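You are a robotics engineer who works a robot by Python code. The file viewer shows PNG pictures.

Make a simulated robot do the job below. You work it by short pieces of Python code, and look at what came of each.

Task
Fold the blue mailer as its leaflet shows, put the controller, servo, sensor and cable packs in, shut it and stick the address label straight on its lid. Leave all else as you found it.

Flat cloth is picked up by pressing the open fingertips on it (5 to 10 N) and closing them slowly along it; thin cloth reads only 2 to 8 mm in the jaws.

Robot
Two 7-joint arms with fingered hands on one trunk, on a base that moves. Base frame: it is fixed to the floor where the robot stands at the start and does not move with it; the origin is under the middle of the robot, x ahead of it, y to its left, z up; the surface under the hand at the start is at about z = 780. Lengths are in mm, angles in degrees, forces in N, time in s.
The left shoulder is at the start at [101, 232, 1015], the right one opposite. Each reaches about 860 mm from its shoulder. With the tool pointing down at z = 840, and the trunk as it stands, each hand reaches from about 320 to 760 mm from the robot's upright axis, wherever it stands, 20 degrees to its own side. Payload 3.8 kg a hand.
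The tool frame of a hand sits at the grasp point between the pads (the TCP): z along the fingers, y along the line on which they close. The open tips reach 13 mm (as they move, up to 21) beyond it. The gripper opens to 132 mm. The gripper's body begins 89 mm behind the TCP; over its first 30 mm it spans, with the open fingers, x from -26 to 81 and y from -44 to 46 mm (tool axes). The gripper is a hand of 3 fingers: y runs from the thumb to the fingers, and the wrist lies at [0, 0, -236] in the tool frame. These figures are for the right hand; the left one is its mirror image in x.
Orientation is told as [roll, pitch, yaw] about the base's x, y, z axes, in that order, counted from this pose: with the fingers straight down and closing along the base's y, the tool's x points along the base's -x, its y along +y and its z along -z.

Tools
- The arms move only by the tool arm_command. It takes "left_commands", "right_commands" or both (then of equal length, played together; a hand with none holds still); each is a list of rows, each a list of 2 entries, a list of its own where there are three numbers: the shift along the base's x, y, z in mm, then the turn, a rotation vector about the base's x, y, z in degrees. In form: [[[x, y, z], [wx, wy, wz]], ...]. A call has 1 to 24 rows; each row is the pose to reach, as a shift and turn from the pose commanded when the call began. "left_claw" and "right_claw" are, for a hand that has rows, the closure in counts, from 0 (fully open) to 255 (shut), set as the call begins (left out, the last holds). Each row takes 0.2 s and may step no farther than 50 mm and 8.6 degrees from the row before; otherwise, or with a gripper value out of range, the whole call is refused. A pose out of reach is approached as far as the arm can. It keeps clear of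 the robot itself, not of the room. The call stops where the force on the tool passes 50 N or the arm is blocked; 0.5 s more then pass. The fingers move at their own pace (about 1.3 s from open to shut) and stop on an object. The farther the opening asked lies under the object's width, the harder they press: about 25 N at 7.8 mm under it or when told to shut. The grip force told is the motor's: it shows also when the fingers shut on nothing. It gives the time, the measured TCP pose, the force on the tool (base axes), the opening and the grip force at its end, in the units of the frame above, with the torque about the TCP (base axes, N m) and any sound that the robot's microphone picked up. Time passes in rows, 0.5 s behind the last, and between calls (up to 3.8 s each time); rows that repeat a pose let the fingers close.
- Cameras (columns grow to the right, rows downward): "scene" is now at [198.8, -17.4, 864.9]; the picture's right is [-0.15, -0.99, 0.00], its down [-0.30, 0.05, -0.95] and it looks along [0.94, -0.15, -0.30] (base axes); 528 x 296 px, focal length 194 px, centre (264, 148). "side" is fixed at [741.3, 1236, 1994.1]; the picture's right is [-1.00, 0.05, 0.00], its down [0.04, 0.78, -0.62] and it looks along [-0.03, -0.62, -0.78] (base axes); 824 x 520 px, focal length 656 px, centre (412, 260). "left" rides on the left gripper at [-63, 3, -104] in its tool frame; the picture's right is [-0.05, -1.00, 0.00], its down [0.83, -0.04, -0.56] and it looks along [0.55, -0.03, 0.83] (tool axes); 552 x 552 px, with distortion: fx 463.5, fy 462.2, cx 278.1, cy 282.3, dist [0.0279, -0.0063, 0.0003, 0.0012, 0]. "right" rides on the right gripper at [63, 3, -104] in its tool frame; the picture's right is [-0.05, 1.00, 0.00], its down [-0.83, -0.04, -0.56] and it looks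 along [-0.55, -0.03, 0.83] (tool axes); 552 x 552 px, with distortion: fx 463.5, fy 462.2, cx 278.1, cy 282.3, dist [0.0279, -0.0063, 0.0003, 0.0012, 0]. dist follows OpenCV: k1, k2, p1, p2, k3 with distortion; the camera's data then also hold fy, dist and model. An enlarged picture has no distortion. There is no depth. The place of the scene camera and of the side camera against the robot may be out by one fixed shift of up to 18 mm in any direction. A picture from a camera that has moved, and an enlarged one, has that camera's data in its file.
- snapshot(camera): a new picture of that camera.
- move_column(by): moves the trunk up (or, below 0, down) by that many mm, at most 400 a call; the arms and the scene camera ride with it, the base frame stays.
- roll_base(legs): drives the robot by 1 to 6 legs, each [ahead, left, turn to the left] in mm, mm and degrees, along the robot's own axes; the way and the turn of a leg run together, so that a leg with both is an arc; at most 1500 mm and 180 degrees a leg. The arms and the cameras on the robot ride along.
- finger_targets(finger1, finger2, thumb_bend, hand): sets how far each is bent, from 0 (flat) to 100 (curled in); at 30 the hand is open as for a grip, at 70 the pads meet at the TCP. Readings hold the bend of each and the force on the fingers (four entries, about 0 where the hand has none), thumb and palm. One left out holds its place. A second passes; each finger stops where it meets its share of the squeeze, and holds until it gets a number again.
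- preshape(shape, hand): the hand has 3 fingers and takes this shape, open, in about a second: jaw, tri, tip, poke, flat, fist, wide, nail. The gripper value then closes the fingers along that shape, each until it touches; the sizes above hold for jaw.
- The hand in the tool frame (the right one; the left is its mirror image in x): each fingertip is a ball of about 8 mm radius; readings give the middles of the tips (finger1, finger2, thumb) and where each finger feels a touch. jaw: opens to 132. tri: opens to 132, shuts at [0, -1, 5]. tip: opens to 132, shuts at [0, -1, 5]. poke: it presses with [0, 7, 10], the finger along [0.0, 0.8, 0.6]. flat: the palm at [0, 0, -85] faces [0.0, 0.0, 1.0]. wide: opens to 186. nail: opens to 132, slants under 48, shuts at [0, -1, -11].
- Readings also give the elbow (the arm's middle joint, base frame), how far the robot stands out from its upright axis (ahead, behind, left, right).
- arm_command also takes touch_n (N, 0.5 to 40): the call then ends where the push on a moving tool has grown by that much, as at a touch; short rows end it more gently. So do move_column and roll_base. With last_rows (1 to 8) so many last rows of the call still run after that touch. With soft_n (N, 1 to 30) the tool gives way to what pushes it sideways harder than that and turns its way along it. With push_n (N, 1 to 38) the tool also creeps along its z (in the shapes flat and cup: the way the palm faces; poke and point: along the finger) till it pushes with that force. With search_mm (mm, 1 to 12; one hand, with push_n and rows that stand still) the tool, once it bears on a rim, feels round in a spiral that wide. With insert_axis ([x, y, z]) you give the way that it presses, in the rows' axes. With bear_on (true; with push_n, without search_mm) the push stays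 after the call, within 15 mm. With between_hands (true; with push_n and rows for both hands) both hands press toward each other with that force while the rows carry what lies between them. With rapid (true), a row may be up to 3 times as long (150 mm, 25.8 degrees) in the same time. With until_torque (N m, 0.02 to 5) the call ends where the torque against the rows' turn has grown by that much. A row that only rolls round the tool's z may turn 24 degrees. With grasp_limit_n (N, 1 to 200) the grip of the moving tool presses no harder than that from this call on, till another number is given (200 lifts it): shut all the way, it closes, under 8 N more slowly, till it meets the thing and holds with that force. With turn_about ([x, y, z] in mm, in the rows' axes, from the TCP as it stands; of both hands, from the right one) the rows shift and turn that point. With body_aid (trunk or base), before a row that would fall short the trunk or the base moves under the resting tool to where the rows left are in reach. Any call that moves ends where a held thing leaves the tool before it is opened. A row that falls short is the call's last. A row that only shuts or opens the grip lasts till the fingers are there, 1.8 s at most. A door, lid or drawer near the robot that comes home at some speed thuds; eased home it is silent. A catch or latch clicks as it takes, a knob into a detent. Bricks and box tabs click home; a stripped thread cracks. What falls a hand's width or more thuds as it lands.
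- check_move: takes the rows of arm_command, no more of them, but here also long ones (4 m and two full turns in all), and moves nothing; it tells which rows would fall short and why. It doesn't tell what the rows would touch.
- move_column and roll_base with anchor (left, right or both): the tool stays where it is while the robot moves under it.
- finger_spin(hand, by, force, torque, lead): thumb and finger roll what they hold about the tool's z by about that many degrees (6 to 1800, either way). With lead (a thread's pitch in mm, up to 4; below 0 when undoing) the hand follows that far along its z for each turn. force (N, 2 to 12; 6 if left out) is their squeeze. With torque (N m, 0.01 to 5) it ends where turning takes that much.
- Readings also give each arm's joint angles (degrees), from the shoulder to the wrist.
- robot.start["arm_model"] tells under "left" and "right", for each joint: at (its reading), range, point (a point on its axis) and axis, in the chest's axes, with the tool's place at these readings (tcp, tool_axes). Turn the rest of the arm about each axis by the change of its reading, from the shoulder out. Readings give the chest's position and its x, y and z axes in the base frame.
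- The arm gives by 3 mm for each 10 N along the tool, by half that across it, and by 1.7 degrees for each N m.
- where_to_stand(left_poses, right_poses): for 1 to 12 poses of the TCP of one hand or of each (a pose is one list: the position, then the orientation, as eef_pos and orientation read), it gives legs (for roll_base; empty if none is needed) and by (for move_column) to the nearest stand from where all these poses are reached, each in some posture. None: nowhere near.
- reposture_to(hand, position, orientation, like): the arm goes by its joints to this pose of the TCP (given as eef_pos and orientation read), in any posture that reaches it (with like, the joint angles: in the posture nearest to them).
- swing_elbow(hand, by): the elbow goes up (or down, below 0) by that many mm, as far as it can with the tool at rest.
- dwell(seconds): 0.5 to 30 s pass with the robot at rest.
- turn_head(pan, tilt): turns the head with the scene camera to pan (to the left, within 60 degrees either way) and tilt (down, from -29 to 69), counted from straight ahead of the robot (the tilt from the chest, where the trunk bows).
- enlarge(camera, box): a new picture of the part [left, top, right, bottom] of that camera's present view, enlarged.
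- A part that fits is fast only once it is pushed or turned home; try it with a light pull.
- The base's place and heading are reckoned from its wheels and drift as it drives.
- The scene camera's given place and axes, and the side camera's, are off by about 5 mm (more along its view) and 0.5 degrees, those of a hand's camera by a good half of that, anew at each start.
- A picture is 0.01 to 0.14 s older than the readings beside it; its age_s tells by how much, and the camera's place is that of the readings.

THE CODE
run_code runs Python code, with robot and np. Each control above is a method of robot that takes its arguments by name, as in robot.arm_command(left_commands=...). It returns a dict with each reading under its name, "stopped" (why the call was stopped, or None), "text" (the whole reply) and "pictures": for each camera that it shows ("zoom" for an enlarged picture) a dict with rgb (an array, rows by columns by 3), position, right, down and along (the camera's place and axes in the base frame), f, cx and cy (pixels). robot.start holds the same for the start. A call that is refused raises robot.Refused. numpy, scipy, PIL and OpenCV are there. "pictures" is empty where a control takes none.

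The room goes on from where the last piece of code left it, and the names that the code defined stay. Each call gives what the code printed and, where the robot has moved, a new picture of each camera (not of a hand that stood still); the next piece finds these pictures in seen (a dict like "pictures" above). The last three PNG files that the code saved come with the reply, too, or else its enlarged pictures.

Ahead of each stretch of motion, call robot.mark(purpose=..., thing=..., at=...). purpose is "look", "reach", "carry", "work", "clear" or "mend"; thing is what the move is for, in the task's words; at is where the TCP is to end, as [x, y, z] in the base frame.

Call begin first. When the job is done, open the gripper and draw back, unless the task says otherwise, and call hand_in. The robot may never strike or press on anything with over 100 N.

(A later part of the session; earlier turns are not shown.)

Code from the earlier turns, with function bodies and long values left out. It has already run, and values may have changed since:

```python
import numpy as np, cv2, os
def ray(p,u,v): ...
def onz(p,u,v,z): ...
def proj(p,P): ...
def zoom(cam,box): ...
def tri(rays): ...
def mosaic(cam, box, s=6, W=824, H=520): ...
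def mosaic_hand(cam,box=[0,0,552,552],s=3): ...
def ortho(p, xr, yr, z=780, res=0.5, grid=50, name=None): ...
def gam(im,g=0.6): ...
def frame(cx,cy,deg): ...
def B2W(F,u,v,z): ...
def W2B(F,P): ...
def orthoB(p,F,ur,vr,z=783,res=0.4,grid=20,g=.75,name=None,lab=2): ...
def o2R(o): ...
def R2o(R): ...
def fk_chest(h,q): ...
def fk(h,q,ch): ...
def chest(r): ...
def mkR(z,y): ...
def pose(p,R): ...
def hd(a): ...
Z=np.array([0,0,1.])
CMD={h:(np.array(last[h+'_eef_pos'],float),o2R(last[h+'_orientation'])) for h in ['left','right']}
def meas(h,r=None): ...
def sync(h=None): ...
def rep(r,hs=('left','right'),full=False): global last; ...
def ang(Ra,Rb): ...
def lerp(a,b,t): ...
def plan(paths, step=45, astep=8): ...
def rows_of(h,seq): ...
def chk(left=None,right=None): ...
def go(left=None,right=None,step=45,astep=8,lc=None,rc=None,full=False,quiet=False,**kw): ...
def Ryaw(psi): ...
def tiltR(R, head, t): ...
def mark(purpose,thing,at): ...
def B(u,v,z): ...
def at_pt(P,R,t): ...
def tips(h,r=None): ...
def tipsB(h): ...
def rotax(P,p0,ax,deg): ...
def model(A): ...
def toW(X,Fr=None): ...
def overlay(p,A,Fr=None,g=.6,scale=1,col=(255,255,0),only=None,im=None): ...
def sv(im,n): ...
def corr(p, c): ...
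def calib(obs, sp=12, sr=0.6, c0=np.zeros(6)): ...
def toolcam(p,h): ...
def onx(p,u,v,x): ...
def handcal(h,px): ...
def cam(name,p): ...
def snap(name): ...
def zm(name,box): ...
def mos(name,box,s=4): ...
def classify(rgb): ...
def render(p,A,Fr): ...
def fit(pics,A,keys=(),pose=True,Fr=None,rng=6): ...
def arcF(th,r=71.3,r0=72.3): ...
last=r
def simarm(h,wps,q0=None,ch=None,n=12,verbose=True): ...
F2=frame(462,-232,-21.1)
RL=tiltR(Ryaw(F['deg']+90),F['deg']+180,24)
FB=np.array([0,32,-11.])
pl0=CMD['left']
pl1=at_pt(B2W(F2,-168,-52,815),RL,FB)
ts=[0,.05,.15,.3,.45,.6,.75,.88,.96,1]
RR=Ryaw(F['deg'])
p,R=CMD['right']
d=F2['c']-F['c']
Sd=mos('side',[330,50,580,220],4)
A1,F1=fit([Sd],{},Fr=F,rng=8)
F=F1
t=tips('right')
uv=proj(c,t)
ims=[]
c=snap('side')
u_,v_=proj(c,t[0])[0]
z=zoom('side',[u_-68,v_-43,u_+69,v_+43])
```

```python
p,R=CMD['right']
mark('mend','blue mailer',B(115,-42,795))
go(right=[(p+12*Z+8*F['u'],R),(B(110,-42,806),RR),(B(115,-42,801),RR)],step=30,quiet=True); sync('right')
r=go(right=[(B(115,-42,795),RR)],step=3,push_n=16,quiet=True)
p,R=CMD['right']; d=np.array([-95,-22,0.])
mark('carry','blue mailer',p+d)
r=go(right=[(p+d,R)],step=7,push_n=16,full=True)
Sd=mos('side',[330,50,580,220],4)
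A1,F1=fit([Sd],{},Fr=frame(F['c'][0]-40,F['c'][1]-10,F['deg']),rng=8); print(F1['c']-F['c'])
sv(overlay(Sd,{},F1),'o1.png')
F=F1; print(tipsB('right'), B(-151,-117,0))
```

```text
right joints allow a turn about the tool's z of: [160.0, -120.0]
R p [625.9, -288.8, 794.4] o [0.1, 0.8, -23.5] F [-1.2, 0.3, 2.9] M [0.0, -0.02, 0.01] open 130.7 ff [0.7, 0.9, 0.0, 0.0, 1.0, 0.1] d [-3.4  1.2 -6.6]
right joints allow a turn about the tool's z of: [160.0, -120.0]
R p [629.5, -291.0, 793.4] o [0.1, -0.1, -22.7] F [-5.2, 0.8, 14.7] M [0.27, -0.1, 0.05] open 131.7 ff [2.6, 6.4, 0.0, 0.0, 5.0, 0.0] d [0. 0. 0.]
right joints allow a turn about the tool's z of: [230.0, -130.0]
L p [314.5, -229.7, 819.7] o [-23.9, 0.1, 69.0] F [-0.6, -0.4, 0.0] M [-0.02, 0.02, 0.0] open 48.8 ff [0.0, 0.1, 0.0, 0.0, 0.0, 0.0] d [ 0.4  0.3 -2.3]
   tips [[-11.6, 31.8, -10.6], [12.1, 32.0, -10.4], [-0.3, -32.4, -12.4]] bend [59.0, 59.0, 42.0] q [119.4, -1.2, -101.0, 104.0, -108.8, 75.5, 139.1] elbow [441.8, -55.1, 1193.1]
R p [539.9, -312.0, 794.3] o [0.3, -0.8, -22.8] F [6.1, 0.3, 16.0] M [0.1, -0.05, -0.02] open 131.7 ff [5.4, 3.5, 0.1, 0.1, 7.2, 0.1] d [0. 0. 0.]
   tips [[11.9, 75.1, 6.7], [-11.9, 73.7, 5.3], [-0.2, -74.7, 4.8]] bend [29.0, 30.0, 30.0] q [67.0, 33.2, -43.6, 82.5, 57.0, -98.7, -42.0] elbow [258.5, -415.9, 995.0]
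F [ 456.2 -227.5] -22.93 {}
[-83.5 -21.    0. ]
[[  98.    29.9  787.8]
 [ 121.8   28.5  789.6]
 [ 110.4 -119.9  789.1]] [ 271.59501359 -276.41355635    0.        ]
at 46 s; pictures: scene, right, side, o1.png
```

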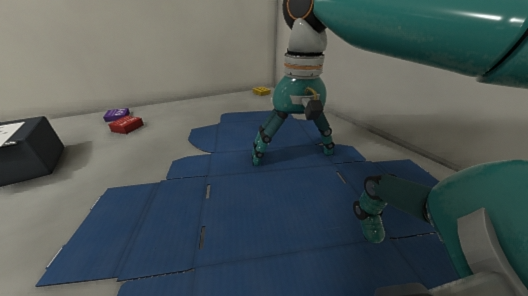

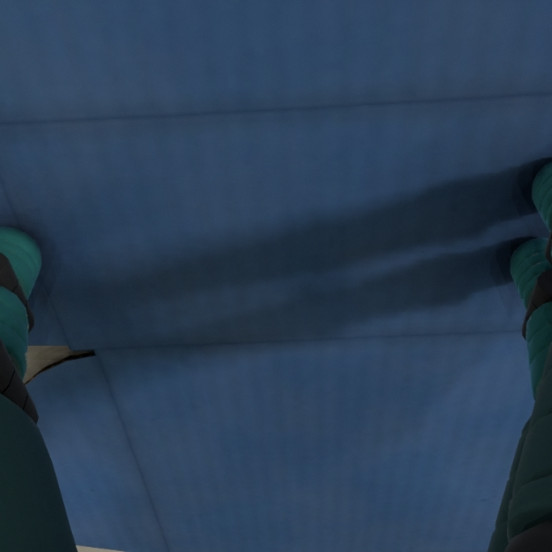

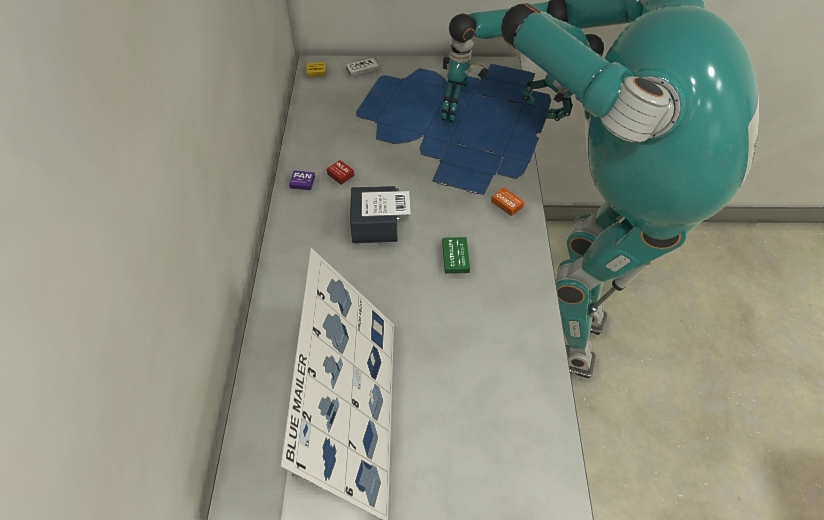

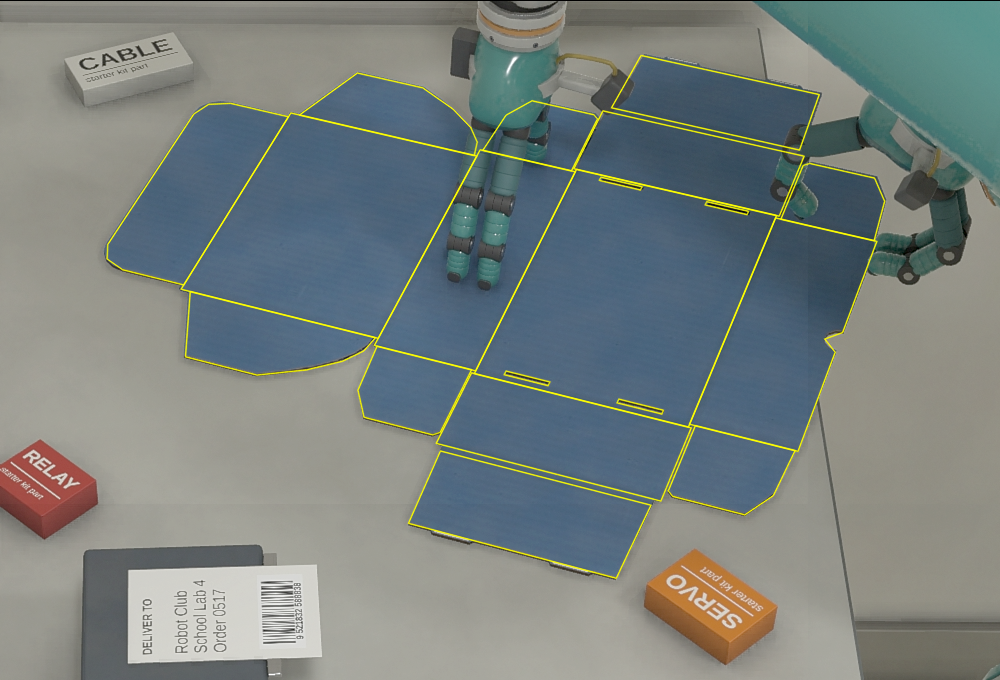

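```python
print('table edge',onz(Sd,820,400,779.5),onz(Sd,858,650,779.5),onz(Sd,759,35,779.5))
RL=tiltR(Ryaw(F['deg']+90),F['deg']+180,24); FB=np.array([0,32,-10.6]); RR=Ryaw(F['deg'])
p,R=CMD['right']
wl=[at_pt(B(-168,-38,812),RL,FB),at_pt(B(-167,-38,795),RL,FB),at_pt(B(-166,-38,780),RL,FB)]
wr=[(p+14*Z-6*F['u'],R),(B(42,-72,808),RR),(B(35,-75,802),RR)]
chk(left=wl,right=wr)
mark('reach','blue mailer',B(35,-75,796))
go(left=wl,right=wr,step=25); sync()
r=go(right=[(B(35,-75,795),RR)],step=3,push_n=16,bear_on=True,quiet=True)
print(tipsB('left'),tipsB('right'))
sv(overlay(snap('left'),{},scale=1.6),'o1.png')
```

```text
table edge [ 339.42926626 -112.27306544  779.5       ] [352.95546481 118.16379317 779.5       ] [ 319.13852713 -531.61765249  779.5       ]
chk: every row is in reach
left joints allow a turn about the tool's z of: [320.0, -70.0] | right joints allow a turn about the tool's z of: [210.0, -140.0]
L p [323.0, -213.0, 781.2] o [-24.0, -0.5, 67.0] F [0.5, -0.3, 0.0] M [-0.02, -0.01, 0.03] open 48.8 ff [0.0, 0.0, 0.1, 0.0, 0.1, 0.1] d [ 3.5 -2.1 -2.1]
R p [452.8, -312.0, 795.4] o [-0.5, 0.4, -23.2] F [0.7, -0.7, 2.5] M [0.15, -0.06, -0.07] open 131.3 ff [1.1, 1.4, 0.0, 0.0, 0.4, 0.0] d [-6.5 -1.8 -6.6]
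right joints allow a turn about the tool's z of: [210.0, -140.0]
R p [456.1, -311.5, 794.0] o [0.6, 0.3, -22.9] F [-6.6, -1.5, 17.9] M [0.47, -0.14, 0.06] open 131.1 ff [5.5, 6.7, 0.1, 0.0, 5.0, 0.1] d [0. 0. 0.]
[[-163.4  -25.8  777.2]
 [-163.6  -49.5  776.7]
 [-105.5  -37.5  804.8]] [[  20.5   -3.5  790.3]
 [  43.8   -3.3  789.7]
 [  32.9 -155.8  789.9]]
at 50 s; pictures: scene, right, left, side, o1.png
```

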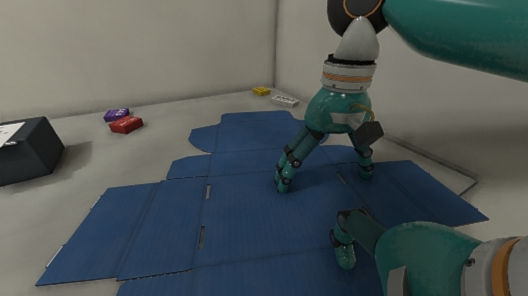

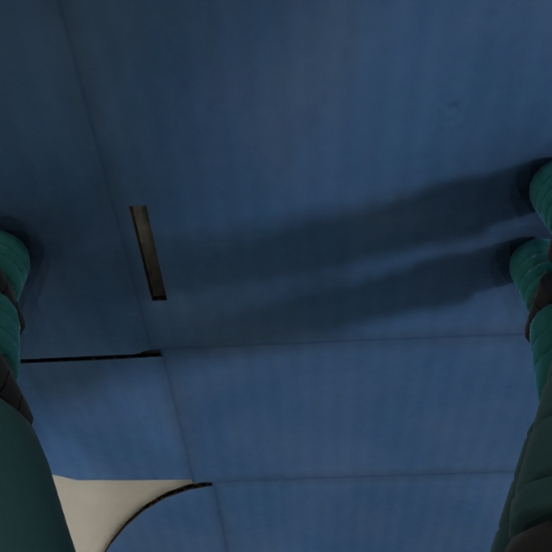

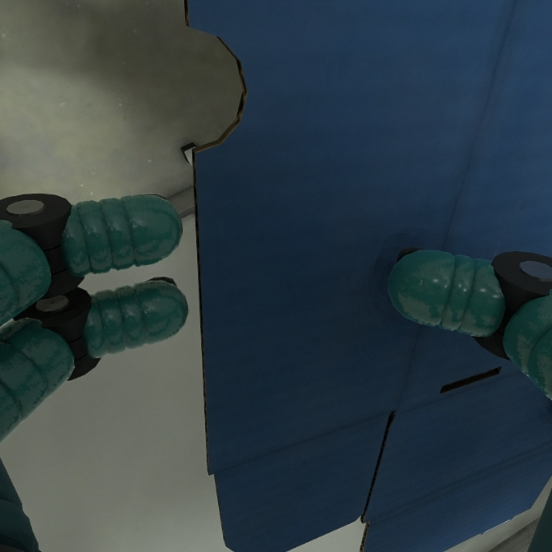

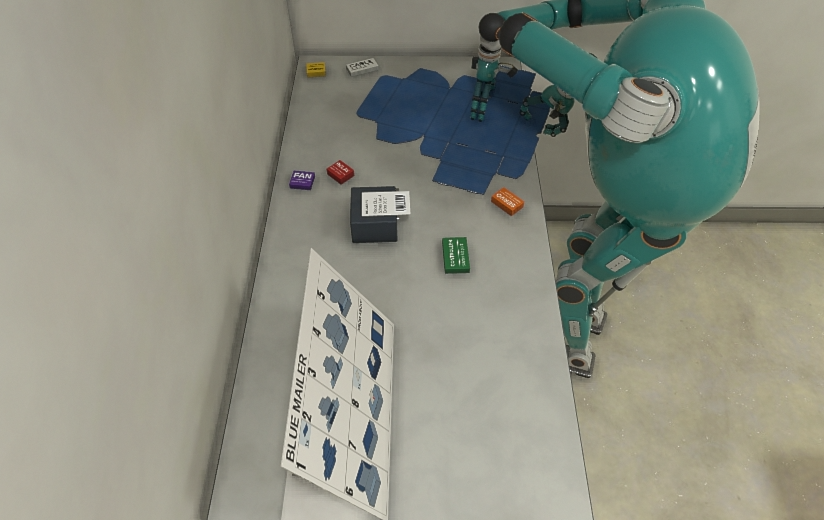

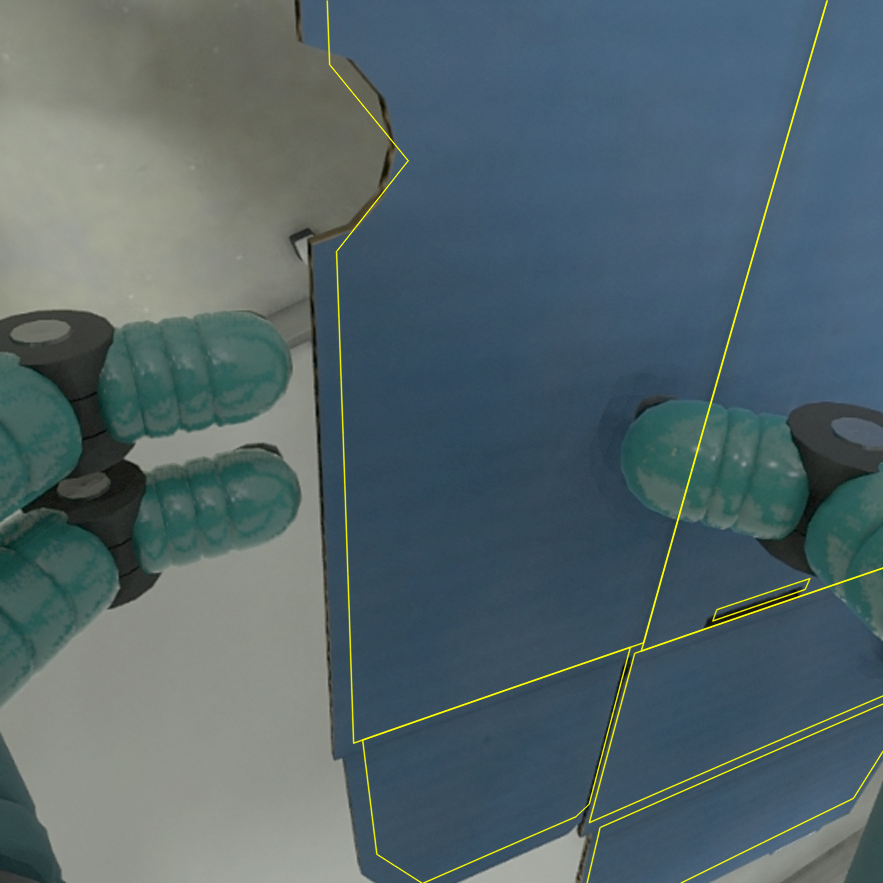

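```python
print([k for k in last.keys()])
def fballF(th,r,v,off=9.5,hz=780.):
    t=np.radians(th); return B(-77-r*np.cos(t)-off*np.sin(t),v,hz+r*np.sin(t)-off*np.cos(t))
w=[at_pt(B(-163,-38,769),RL,FB),at_pt(B(-143,-38,769),RL,FB)]+[at_pt(fballF(t,r_,v),RL,FB) for t,r_,v in((8,65,-38),(17,64,-38),(25,63,-30))]
mark('work','blue mailer',w[-1][0])
r=go(left=w+[w[-1]]*3,step=8,full=True); print(tipsB('left'))
Sd=mos('side',[330,50,580,220],4); Cm=mos('scene',[0,90,528,296],2)
A1,F1=fit([Sd],{'front':25},keys=['front'],rng=4)
sv(overlay(Sd,A1,F1),'o1.png');sv(overlay(Cm,A1,F1),'o2.png')
```

```text
['stopped', 'text', 't', 'left_eef_pos', 'left_orientation', 'left_wrist_force', 'left_moment', 'left_opening', 'left_finger_force', 'left_shape', 'left_bend', 'left_finger forces', 'left_fingertips', 'left_joint angles', 'left_elbow', 'right_eef_pos', 'right_orientation', 'right_wrist_force', 'right_still pressing with', 'right_moment', 'right_opening', 'right_finger_force', 'right_shape', 'right_bend', 'right_finger forces', 'right_fingertips', 'right_touch', 'right_joint angles', 'right_elbow', "right joints allow a turn about the tool's z of", 'trunk travel left (down, up)', 'robot x, y, heading', 'stands out', 'chest position', 'chest axes', 'head pan, tilt', 'pictures']
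left joints allow a turn about the tool's z of: [320.0, -70.0]
L p [346.0, -214.2, 800.7] o [-24.4, 0.2, 67.1] F [-1.4, -0.7, -4.4] M [-0.01, -0.08, 0.04] open 48.8 ff [2.1, 1.8, 0.0, 0.0, 0.1, 0.0] d [-2.3  0.2 -0.6]
   tips [[-12.2, 31.2, -10.8], [12.1, 32.0, -10.4], [-0.3, -32.4, -12.4]] bend [59.0, 59.0, 42.0] q [118.3, 2.6, -105.9, 107.2, -113.5, 71.8, 139.1] elbow [460.7, -38.7, 1191.9]
R p [459.5, -311.4, 794.2] o [0.1, 0.0, -23.3] F [-0.5, -0.2, 15.4] M [0.08, 0.01, -0.26] open 131.8 ff [5.3, 3.3, 0.0, 0.0, 7.3, 0.1] d [3.4 0.1 0.2]
   tips [[11.7, 75.2, 4.5], [-11.3, 74.1, 5.0], [0.0, -75.0, 3.6]] bend [29.0, 30.0, 30.0] q [59.2, 42.6, -43.7, 102.7, 60.6, -101.2, -32.6] elbow [201.6, -454.5, 987.3]
[[-139.6  -18.5  797.6]
 [-140.1  -42.8  797. ]
 [ -82.3  -30.3  825.4]]
F [ 459.8 -224.5] -24.02 {'front': np.float64(20.8)}
at 53 s; pictures: scene, left, side, o1.png, o2.png
```

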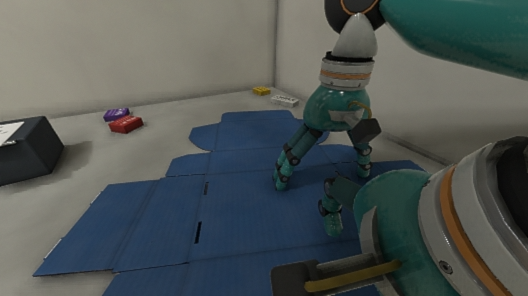

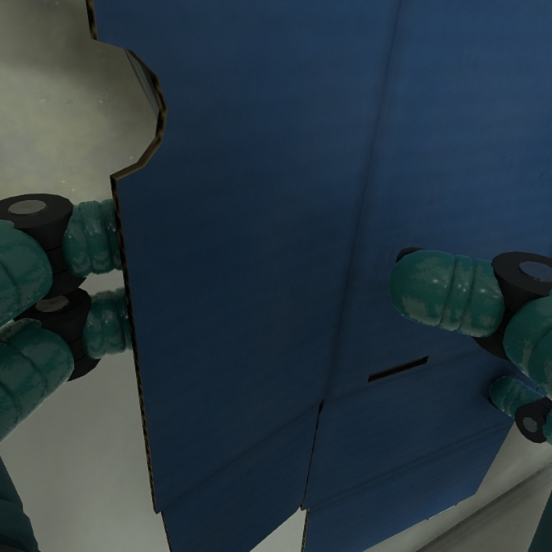

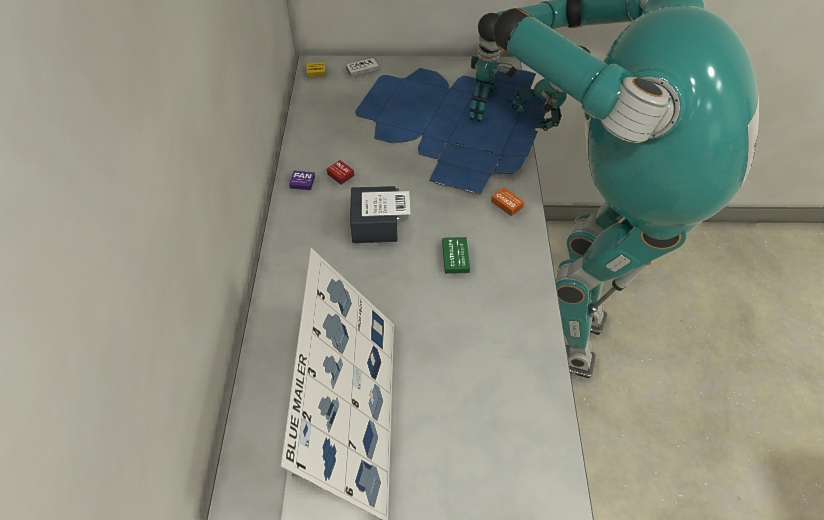

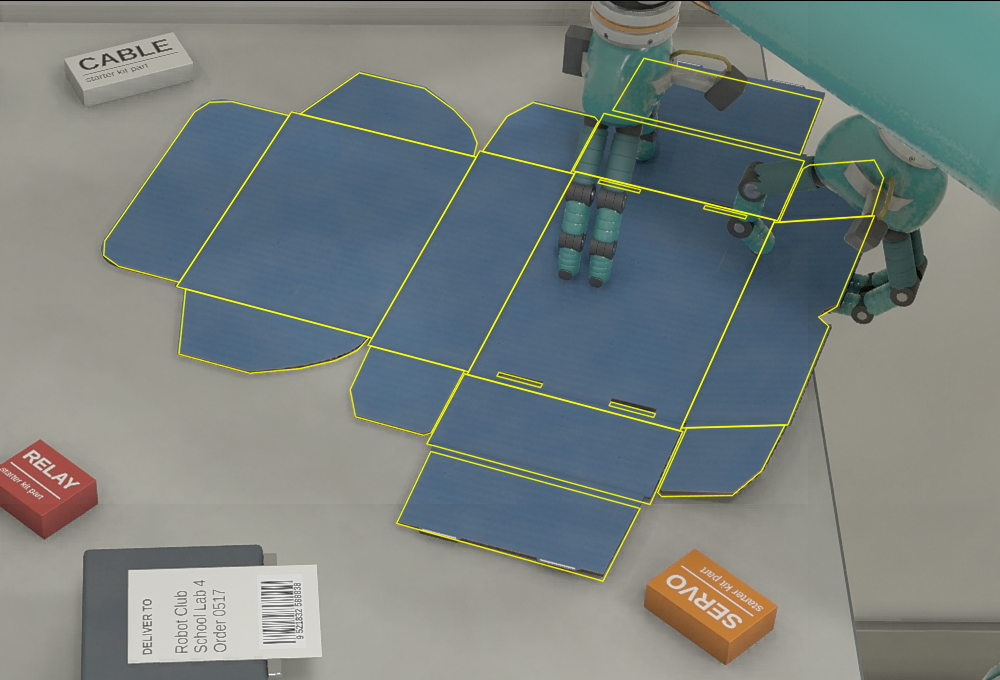

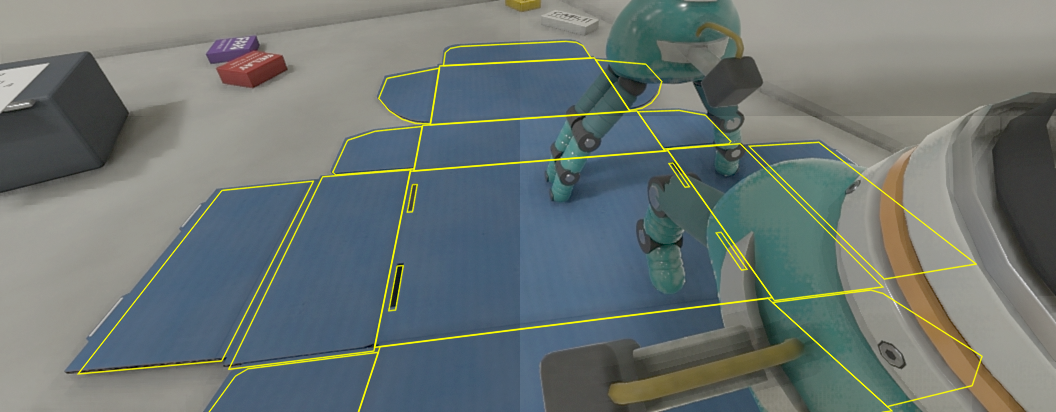

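```python
sync('right')
r=go(right=[CMD['right']]*4,push_n=27,bear_on=True,quiet=True)
F=frame(459.5,-225,-23.9); RL=tiltR(Ryaw(F['deg']+90),F['deg']+180,24)
def fballF(th,r,v,off=9.5,hz=780.):
    t=np.radians(th); return B(-76-r*np.cos(t)-off*np.sin(t),v,hz+r*np.sin(t)-off*np.cos(t))
w=[at_pt(fballF(t,r_,v),RL,FB) for t,r_,v in((30,61,-15),(35,58,10),(42,58,35),(50,60,52),(60,62,58))]
mark('work','blue mailer',w[-1][0])
r=go(left=w+[w[-1]]*3,step=12,full=True); print(tipsB('left'))
Sd=mos('side',[330,50,580,220],4); Cm=mos('scene',[0,90,528,296],2)
A1,F1=fit([Sd],{'front':58},keys=['front'],rng=4)
sv(overlay(Sd,A1,F1),'o1.png')
```

```text
right joints allow a turn about the tool's z of: [220.0, -140.0]
R p [459.7, -309.7, 794.4] o [0.2, -0.1, -23.3] F [-1.9, 0.0, 26.4] M [0.05, 0.0, -0.2] open 132.1 ff [7.0, 7.5, 0.0, 0.0, 12.9, 0.0] d [0. 0. 0.]
left joints allow a turn about the tool's z of: [360.0, -70.0]
L p [404.6, -138.6, 832.7] o [-24.4, 0.2, 65.8] F [-3.7, -1.2, -4.5] M [-0.04, -0.09, 0.04] open 48.3 ff [2.0, 2.4, 0.1, 0.0, 0.1, 0.0] d [-3.7  0.3  0.4]
   tips [[-12.0, 30.9, -11.7], [12.1, 32.0, -10.4], [-0.3, -32.4, -12.4]] bend [59.0, 59.0, 42.0] q [120.4, 19.6, -110.1, 125.0, -119.1, 69.4, 140.1] elbow [512.6, 27.4, 1229.1]
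R p [460.3, -310.3, 793.2] o [0.2, -0.2, -23.5] F [-2.0, -0.8, 27.2] M [0.04, 0.04, -0.38] open 131.5 ff [10.4, 4.0, 0.0, 0.0, 13.8, 0.0] d [ 0.6 -0.6 -1.2]
   tips [[12.0, 74.0, 5.0], [-11.3, 74.1, 5.0], [0.1, -76.0, 4.1]] bend [30.0, 30.0, 30.0] q [58.9, 42.3, -43.9, 102.2, 60.3, -100.7, -32.6] elbow [200.4, -454.6, 988.6]
[[-118.1   68.9  830.5]
 [-118.7   44.8  829. ]
 [ -60.8   57.   857.4]]
F [ 461.  -224.5] -24.48 {'front': np.float64(57.0)}
at 57 s; pictures: scene, left, side, o1.png
```

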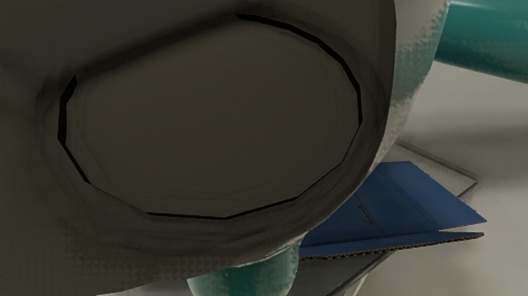

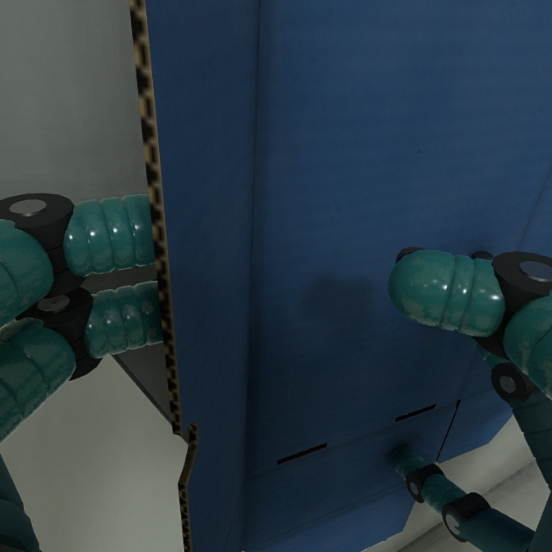

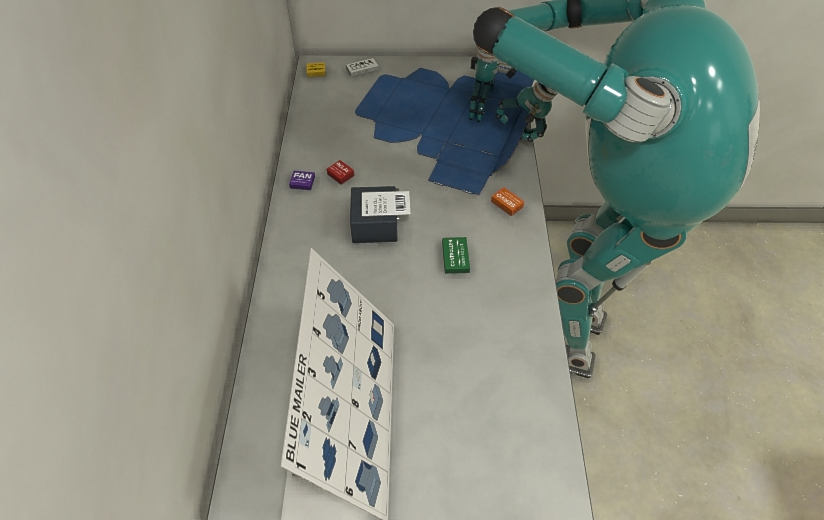

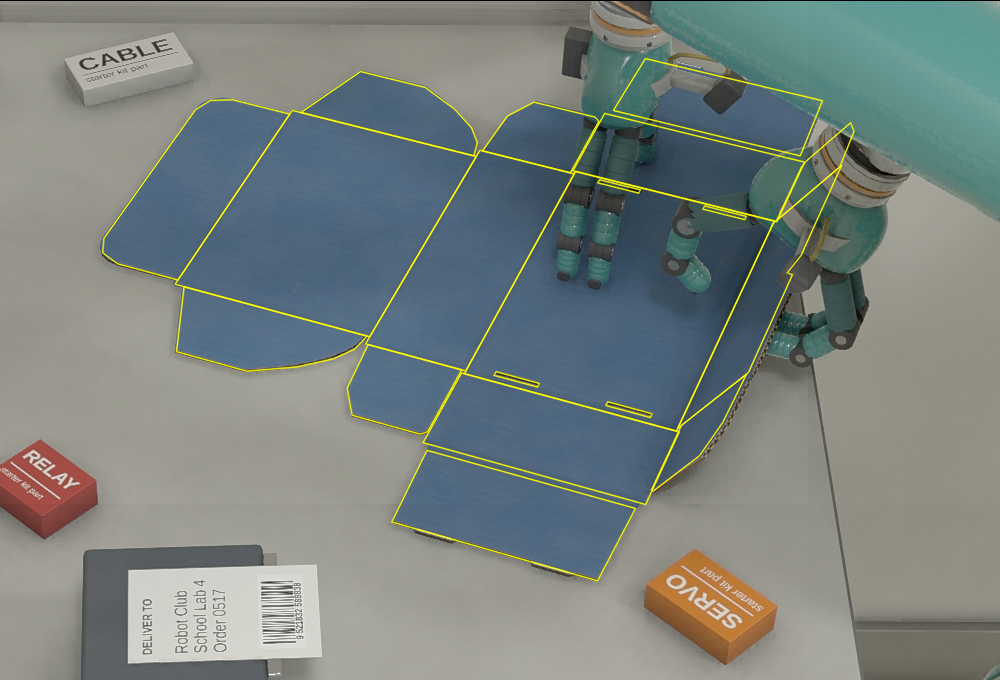

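```python
F=frame(461,-224.5,-24.4); Rl=lambda t:tiltR(Ryaw(F['deg']+90),F['deg']+180,t)
w=[at_pt(fballF(t,62,58),Rl(k),FB) for t,k in((70,22),(80,20),(90,18),(100,16),(107,15),(113,15))]
mark('work','blue mailer',w[-1][0])
r=go(left=w+[w[-1]]*2,step=12); print(tipsB('left'))
Sd=mos('side',[380,50,560,220],4); Lp=snap('left')
A1,F1=fit([Sd],{'front':108},keys=['front'],rng=4)
sv(np.hstack([overlay(Sd,A1,F1),cv2.resize(overlay(Lp,A1,F1),(680,680))]),'o1.png')
w=[at_pt(fballF(t,62,58),Rl(15),FB) for t in(105,97,90,83,76)]
r=go(left=w+[w[-1]]*2,step=12); print(tipsB('left'))
Sd=mos('side',[380,50,560,220],4); Lp=snap('left')
A2,F2_=fit([Sd],{'front':85},keys=['front'],rng=4)
sv(np.hstack([overlay(Sd,A2,F2_),cv2.resize(overlay(Lp,A2,F2_),(680,680))]),'o2.png')
```

```text
left joints allow a turn about the tool's z of: [290.0, -60.0]
L p [457.4, -159.9, 838.9] o [-15.2, 0.5, 65.4] F [-5.0, 1.3, -0.5] M [0.0, 0.04, 0.01] open 48.6 ff [1.9, 2.1, 0.0, 0.1, 0.0, 0.0] d [-3.1  0.7  0.1]
R p [460.0, -310.4, 793.8] o [0.2, -0.3, -23.5] F [1.0, -0.5, 26.1] M [0.1, 0.05, -0.34] open 131.3 ff [10.7, 3.0, 0.0, 0.0, 12.4, 0.0] d [ 0.3 -0.7 -0.6]
[[-63.7  68.4 841.2]
 [-63.6  45.4 840.7]
 [ -1.9  57.7 859.4]]
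F [ 461.  -225.5] -24.48 {'front': np.float64(92.0)}
left joints allow a turn about the tool's z of: [360.0, -80.0]
L p [423.8, -145.6, 834.6] o [-15.3, 0.6, 65.5] F [-1.4, 0.1, -0.7] M [0.01, 0.0, -0.02] open 48.6 ff [0.6, 0.3, 0.1, 0.1, 0.0, 0.0] d [-0.5 -1.4 -1.3]
R p [460.2, -310.1, 793.8] o [0.1, -0.3, -23.4] F [-1.2, 0.8, 25.9] M [0.07, 0.05, -0.34] open 132.1 ff [9.0, 4.3, 0.0, 0.0, 12.8, 0.1] d [ 0.5 -0.4 -0.6]
[[-100.3   67.5  836.8]
 [-100.1   44.5  836.3]
 [ -38.5   57.   855.1]]
F [ 460.5 -224.5] -24.48 {'front': np.float64(101.0)}
at 61 s; pictures: scene, left, side, o1.png, o2.png
```

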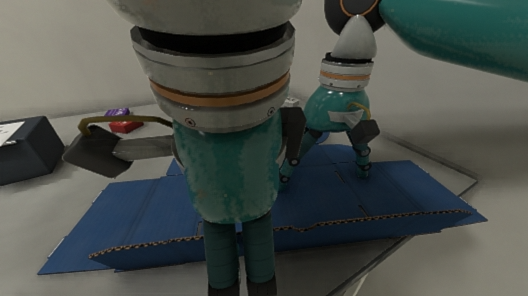

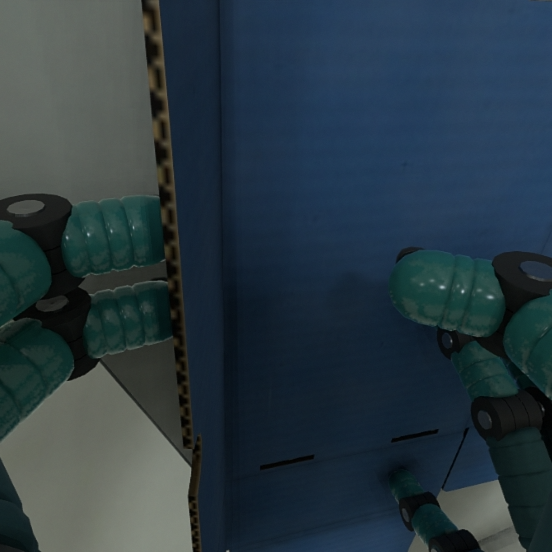

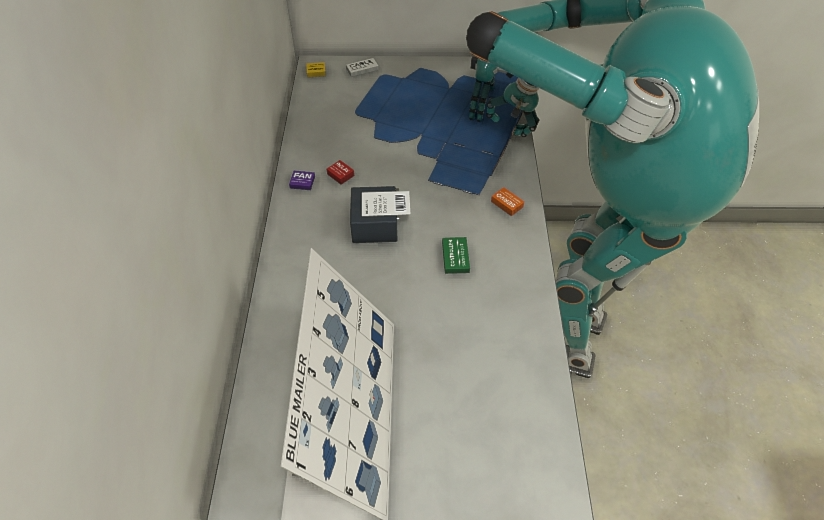

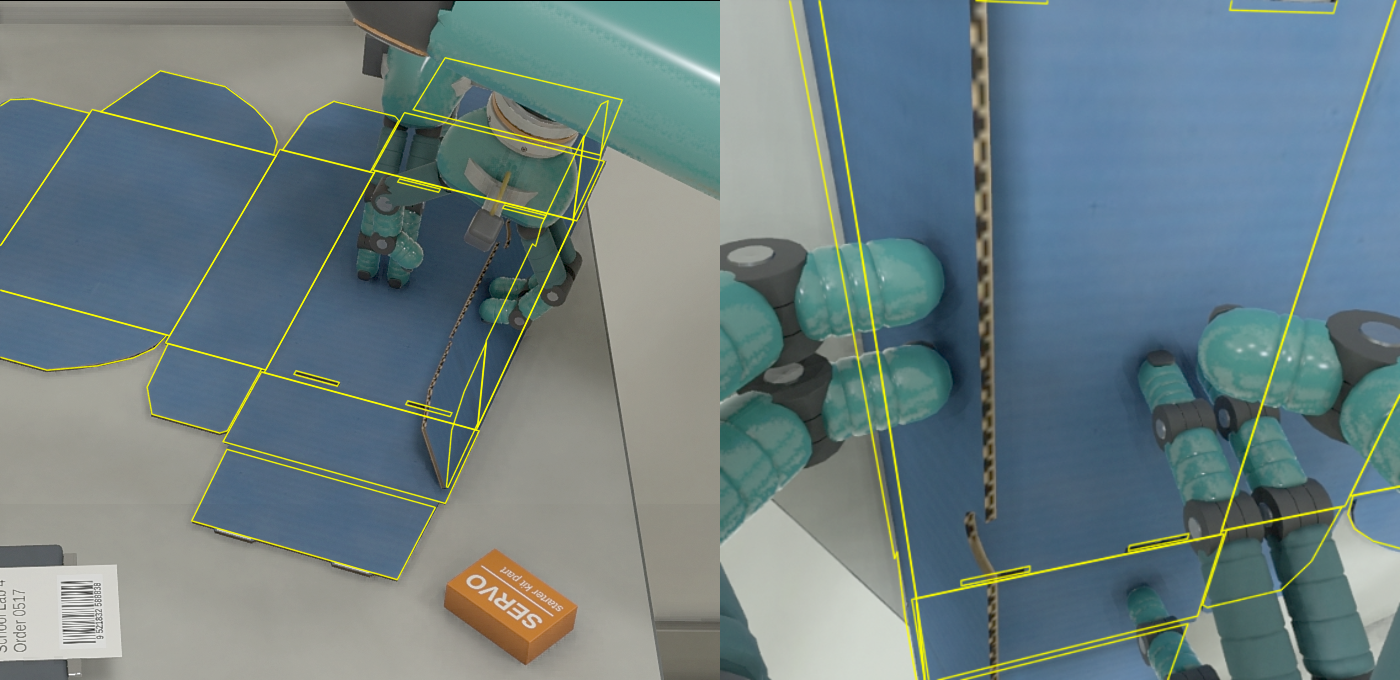

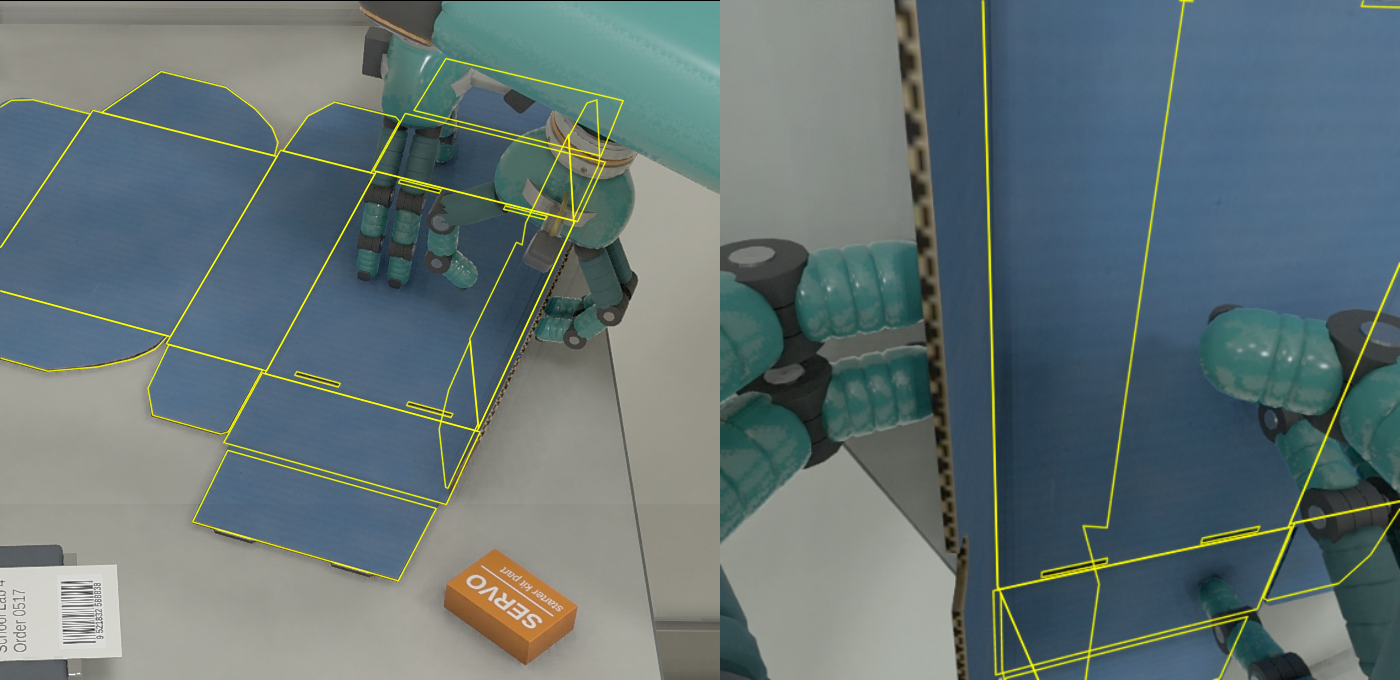

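```python
def brown(rgb):
    h=cv2.cvtColor(cv2.GaussianBlur(rgb,(3,3),0),cv2.COLOR_RGB2HSV).astype(int)
    return (h[...,0]>=9)&(h[...,0]<=24)&(h[...,1]>75)&(h[...,1]<175)&(h[...,2]>45)
def edgepts(p,A,Fr,only=None):
    out=[]
    for k,X in model(A).items():
        if only and k not in only: continue
        W=toW(X,Fr)
        for a,b in zip(W,np.roll(W,-1,0)):
            n=max(2,int(np.linalg.norm(b-a)/1.0)); out.append(a+(b-a)*np.linspace(0,1,n)[:,None])
    Q=np.vstack(out); c=Q-p['position']; d=c@p['along']
    ok=(d>20)&(np.hypot(c@p['right'],c@p['down'])<(1.1 if 'dist' in p else 4)*d)
    return proj(p,Q[ok]),d[ok]
from scipy.spatial import cKDTree
def scan(pics,A,key,rng,Fr=None,only=None):
    Fr=Fr or F; bp=[np.argwhere(brown(p['rgb']))[:,::-1]+.5 for p in pics]; res=[]
    for a in np.arange(rng[0],rng[1],1.):
        A2=dict(A);A2[key]=a; s=[]
        for p,b in zip(pics,bp):
            uv,d=edgepts(p,A2,Fr,only)
            if len(uv)==0 or len(b)==0: s.append(0); continue
            ds,i=cKDTree(uv).query(b); mm=ds*d[i]/p['f']; s.append(np.exp(-(mm/1.8)**2).sum())
        res.append([a]+s)
    res=np.array(res); print(key,[(res[res[:,j].argmax(),0],int(res[:,j].max()),int(np.median(res[:,j]))) for j in range(1,res.shape[1])]); return res[(res[:,1:]/(res[:,1:].max(0)+1e-6)).sum(1).argmax(),0]
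FO=['front','feL','feR']
scan([Sd,Lp],{},'front',(60,100),only=FO)
w=[at_pt(fballF(t,62,58),Rl(15),FB) for t in(88,100,110,120,128,133,136)]
mark('work','blue mailer',w[-1][0])
r=go(left=w+[w[-1]],step=14); print(tipsB('left'))
scan([mos('side',[380,50,560,220],4),snap('left')],{},'front',(115,150),only=FO)
w=[at_pt(fballF(t,62,58),Rl(15),FB) for t in(125,113,100,88,78)]
mark('clear','blue mailer',w[-1][0])
r=go(left=w,step=14); print(tipsB('left'))
Sd=mos('side',[380,50,560,220],4); Lp=snap('left')
a=scan([Sd,Lp],{},'front',(60,110),only=FO); A={'front':a}
sv(np.hstack([overlay(Sd,A),cv2.resize(overlay(Lp,A),(680,680))]),'o2.png')
```

```text
front [(np.float64(74.0), 432, 162), (np.float64(74.0), 1373, 0)]
left joints allow a turn about the tool's z of: [280.0, -100.0]
L p [476.3, -170.2, 827.7] o [-15.0, 0.5, 65.5] F [-5.8, 2.7, 2.4] M [0.04, 0.09, 0.05] open 48.9 ff [3.5, 2.9, 0.1, 0.0, 0.0, 0.1] d [-4.7 -0.3 -0.2]
R p [460.3, -309.9, 793.7] o [0.2, -0.3, -23.4] F [-0.5, -1.2, 27.2] M [0.09, 0.04, -0.34] open 132.1 ff [9.6, 4.8, 0.0, 0.0, 13.0, 0.1] d [ 0.6 -0.2 -0.7]
[[-42.3  66.8 830.1]
 [-42.1  43.7 829.6]
 [ 19.6  56.2 848.1]]
front [(np.float64(135.0), 108, 53), (np.float64(135.0), 984, 28)]
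left joints allow a turn about the tool's z of: [360.0, -80.0]
L p [424.8, -146.5, 835.9] o [-15.4, 0.6, 65.4] F [0.1, 0.2, -0.3] M [-0.02, 0.0, 0.03] open 48.2 ff [0.1, 0.0, 0.1, 0.0, 0.0, 0.0] d [-1.4 -1.5 -0.8]
R p [460.4, -310.0, 793.8] o [0.1, -0.2, -23.3] F [-2.9, -2.6, 28.1] M [0.29, -0.02, -0.27] open 132.1 ff [11.1, 4.8, 0.0, 0.0, 11.9, 0.0] d [ 0.7 -0.3 -0.6]
[[-98.3  68.4 837.9]
 [-98.8  44.1 837.6]
 [-37.2  56.5 856.5]]
front [(np.float64(89.0), 476, 106), (np.float64(89.0), 1444, 0)]
at 65 s; pictures: scene, side, o2.png
```

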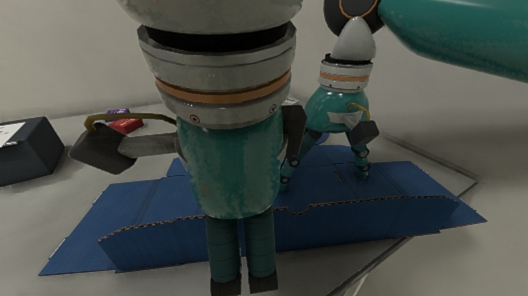

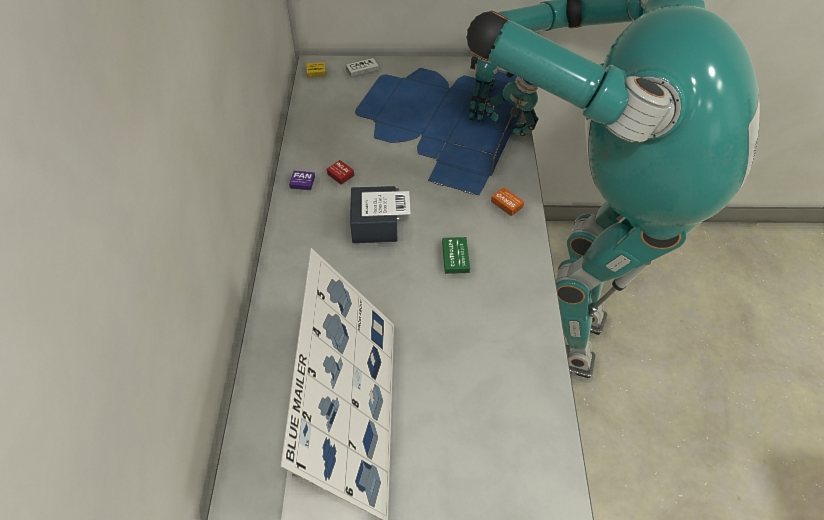

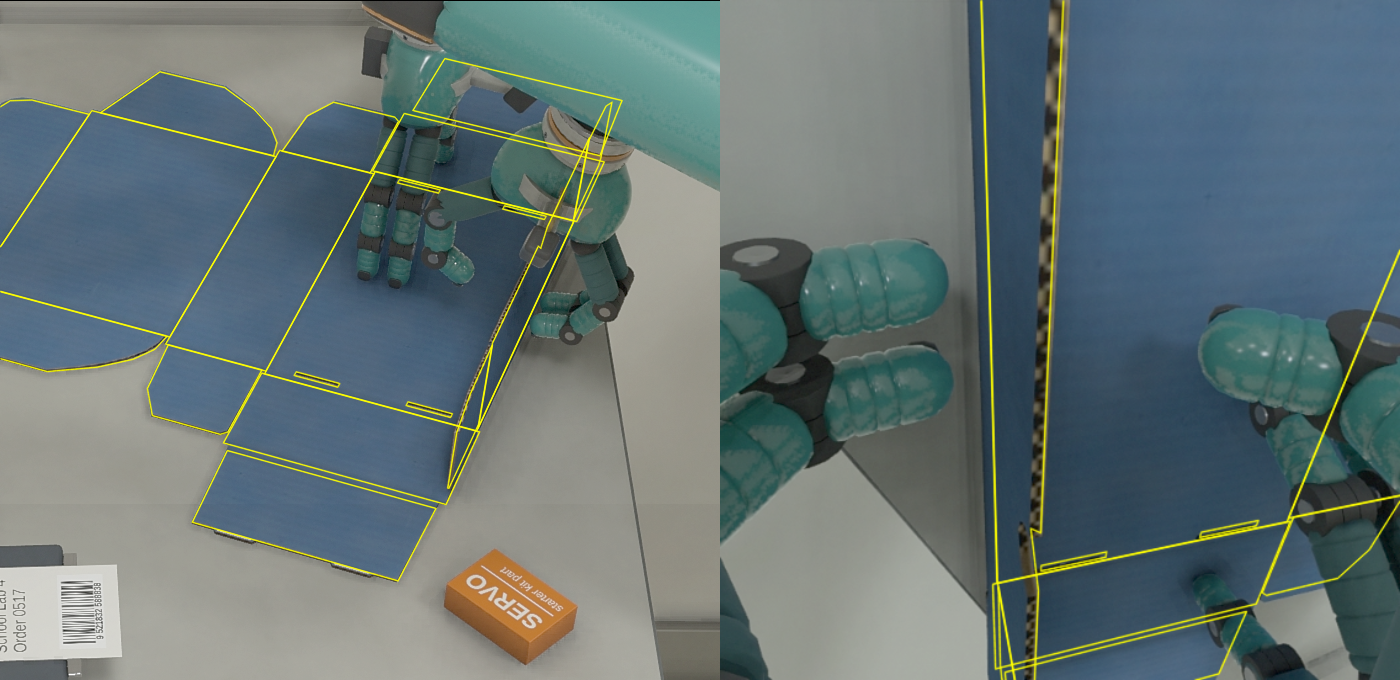

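```python
A={'front':89}
print(snap('scene')['position'])
F3=frame(545,-165,-21)
def BV(Fr,a): return Fr['u']*a[0]+Fr['v']*a[1]+Z*a[2]
RH=Ryaw(F['deg']+90); RH3=Ryaw(F3['deg']+90)
wr=[(B(10,-65,875),Ryaw(0)),(B(-76,-35,880),RH),(B(-76,-35,836),RH),(B2W(F3,-70,-35,926),RH3),(B2W(F3,-76,-35,836),RH3),(B2W(F3,-76,-35,880),RH3),(B2W(F3,-5,0,880),RH3),(B2W(F3,-5,0,796),RH3),(B2W(F3,-5,0,880),RH3),(B2W(F3,0,-240,796),RH3)]
q=simarm('right',wr)
from scipy.interpolate import interp1d
dtab=interp1d([0,20,45,90,140,160],np.array([[.34,-.55,-.77],[.36,-.70,-.62],[.28,-.88,-.36],[.03,-.97,-.25],[-.05,-.9,-.43],[-.05,-.88,-.47]]),axis=0)
def lidpose(th,Fr,r=130,v=150,off=9.5):
    t=np.radians(th); n=np.array([np.sin(t),0,-np.cos(t)]); P=np.array([76+r*np.cos(t),v,780.5+r*np.sin(t)])+off*n
    R=mkR(BV(Fr,dtab(max(th,0))),BV(Fr,n)); return at_pt(B2W(Fr,*P),R,FB)
wl=[(CMD['left'][0]+60*Z,None),at_pt(B2W(F3,185,190,880),lidpose(0,F3)[1],FB)]+[lidpose(t,F3) for t in (12,25,45,65,90,115,146)]
q=simarm('left',wl)
```

```text
[ 296.36533428  -97.8260318  1006.86006158]
right err 0.0 0.0 q [  66.   46.  -42.  112.   71. -108.  -46.] elbow [ 218. -465. 1026.] wrist [ 443. -288. 1111.]
right err 0.0 0.0 q [  68.   47.  -50.  128.   75. -107.  -93.] elbow [ 221. -467. 1036.] wrist [ 377. -225. 1116.]
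right err 0.0 0.0 q [  64.   46.  -54.  126.   68. -103.  -95.] elbow [ 208. -465. 1015.] wrist [ 377. -225. 1072.]
right err 0.0 0.0 q [  82.   33.  -51.  108.   77. -110.  -98.] elbow [ 304. -405. 1067.] wrist [ 467. -173. 1162.]
right err 0.0 0.0 q [  74.   32.  -58.  107.   67. -102. -101.] elbow [ 282. -405. 1022.] wrist [ 461. -171. 1072.]
right err 0.0 0.0 q [  77.   33.  -54.  109.   72. -106.  -99.] elbow [ 293. -406. 1042.] wrist [ 461. -171. 1116.]
right err 0.0 0.0 q [  84.   25.  -56.   88.   70. -102. -110.] elbow [ 328. -366. 1062.] wrist [ 540. -163. 1116.]
right err 0.0 0.0 q [  78.   23.  -61.   84.   64.  -94. -113.] elbow [ 314. -359. 1023.] wrist [ 540. -163. 1032.]
right err 0.0 0.0 q [  84.   25.  -56.   88.   70. -102. -110.] elbow [ 328. -366. 1062.] wrist [ 540. -163. 1116.]
right err 0.0 0.0 q [  64.   55.  -52.   97.   70.  -90. -133.] elbow [ 179. -494. 1044.] wrist [ 459. -389. 1032.]
left err 0.0 0.0 q [ 127.   31. -104.  122.  -99.   62.  119.] elbow [ 525.   81. 1287.] wrist [ 370. -117. 1125.]
left err 0.0 0.0 q [ 95.  61. -92.  72. -52.  36. -43.] elbow [ 573.  275. 1169.] wrist [ 763.   65. 1073.]
left err 0.0 0.0 q [ 80.  50. -79.  60. -49.  33. -74.] elbow [ 568.  244. 1083.] wrist [762.  43. 975.]
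left err 0.0 0.0 q [ 73.  54. -68.  66. -47.  35. -98.] elbow [ 559.  280. 1067.] wrist [755.  72. 979.]
left err 0.0 0.0 q [  60.   54.  -49.   70.  -40.   45. -132.] elbow [ 535.  316. 1029.] wrist [749. 116. 967.]
left err 0.0 0.0 q [  55.   57.  -42.   76.  -41.   52. -152.] elbow [ 523.  340. 1022.] wrist [738. 137. 977.]
left err 0.0 0.0 q [  43.   51.  -23.   81.  -51.   67. -172.] elbow [489. 350. 973.] wrist [720. 161. 967.]
left err 22.9 4.2 q [  32.   24.   13.   99.  -89.   96. -172.] elbow [408. 281. 873.] wrist [662. 174. 988.]
left err 118.9 20.4 q [  25.   24.   13.  120.  -89.   96. -172.] elbow [373. 305. 860.] wrist [ 582.  181. 1035.]
at 65 s; pictures: none, as the robot has not moved
```

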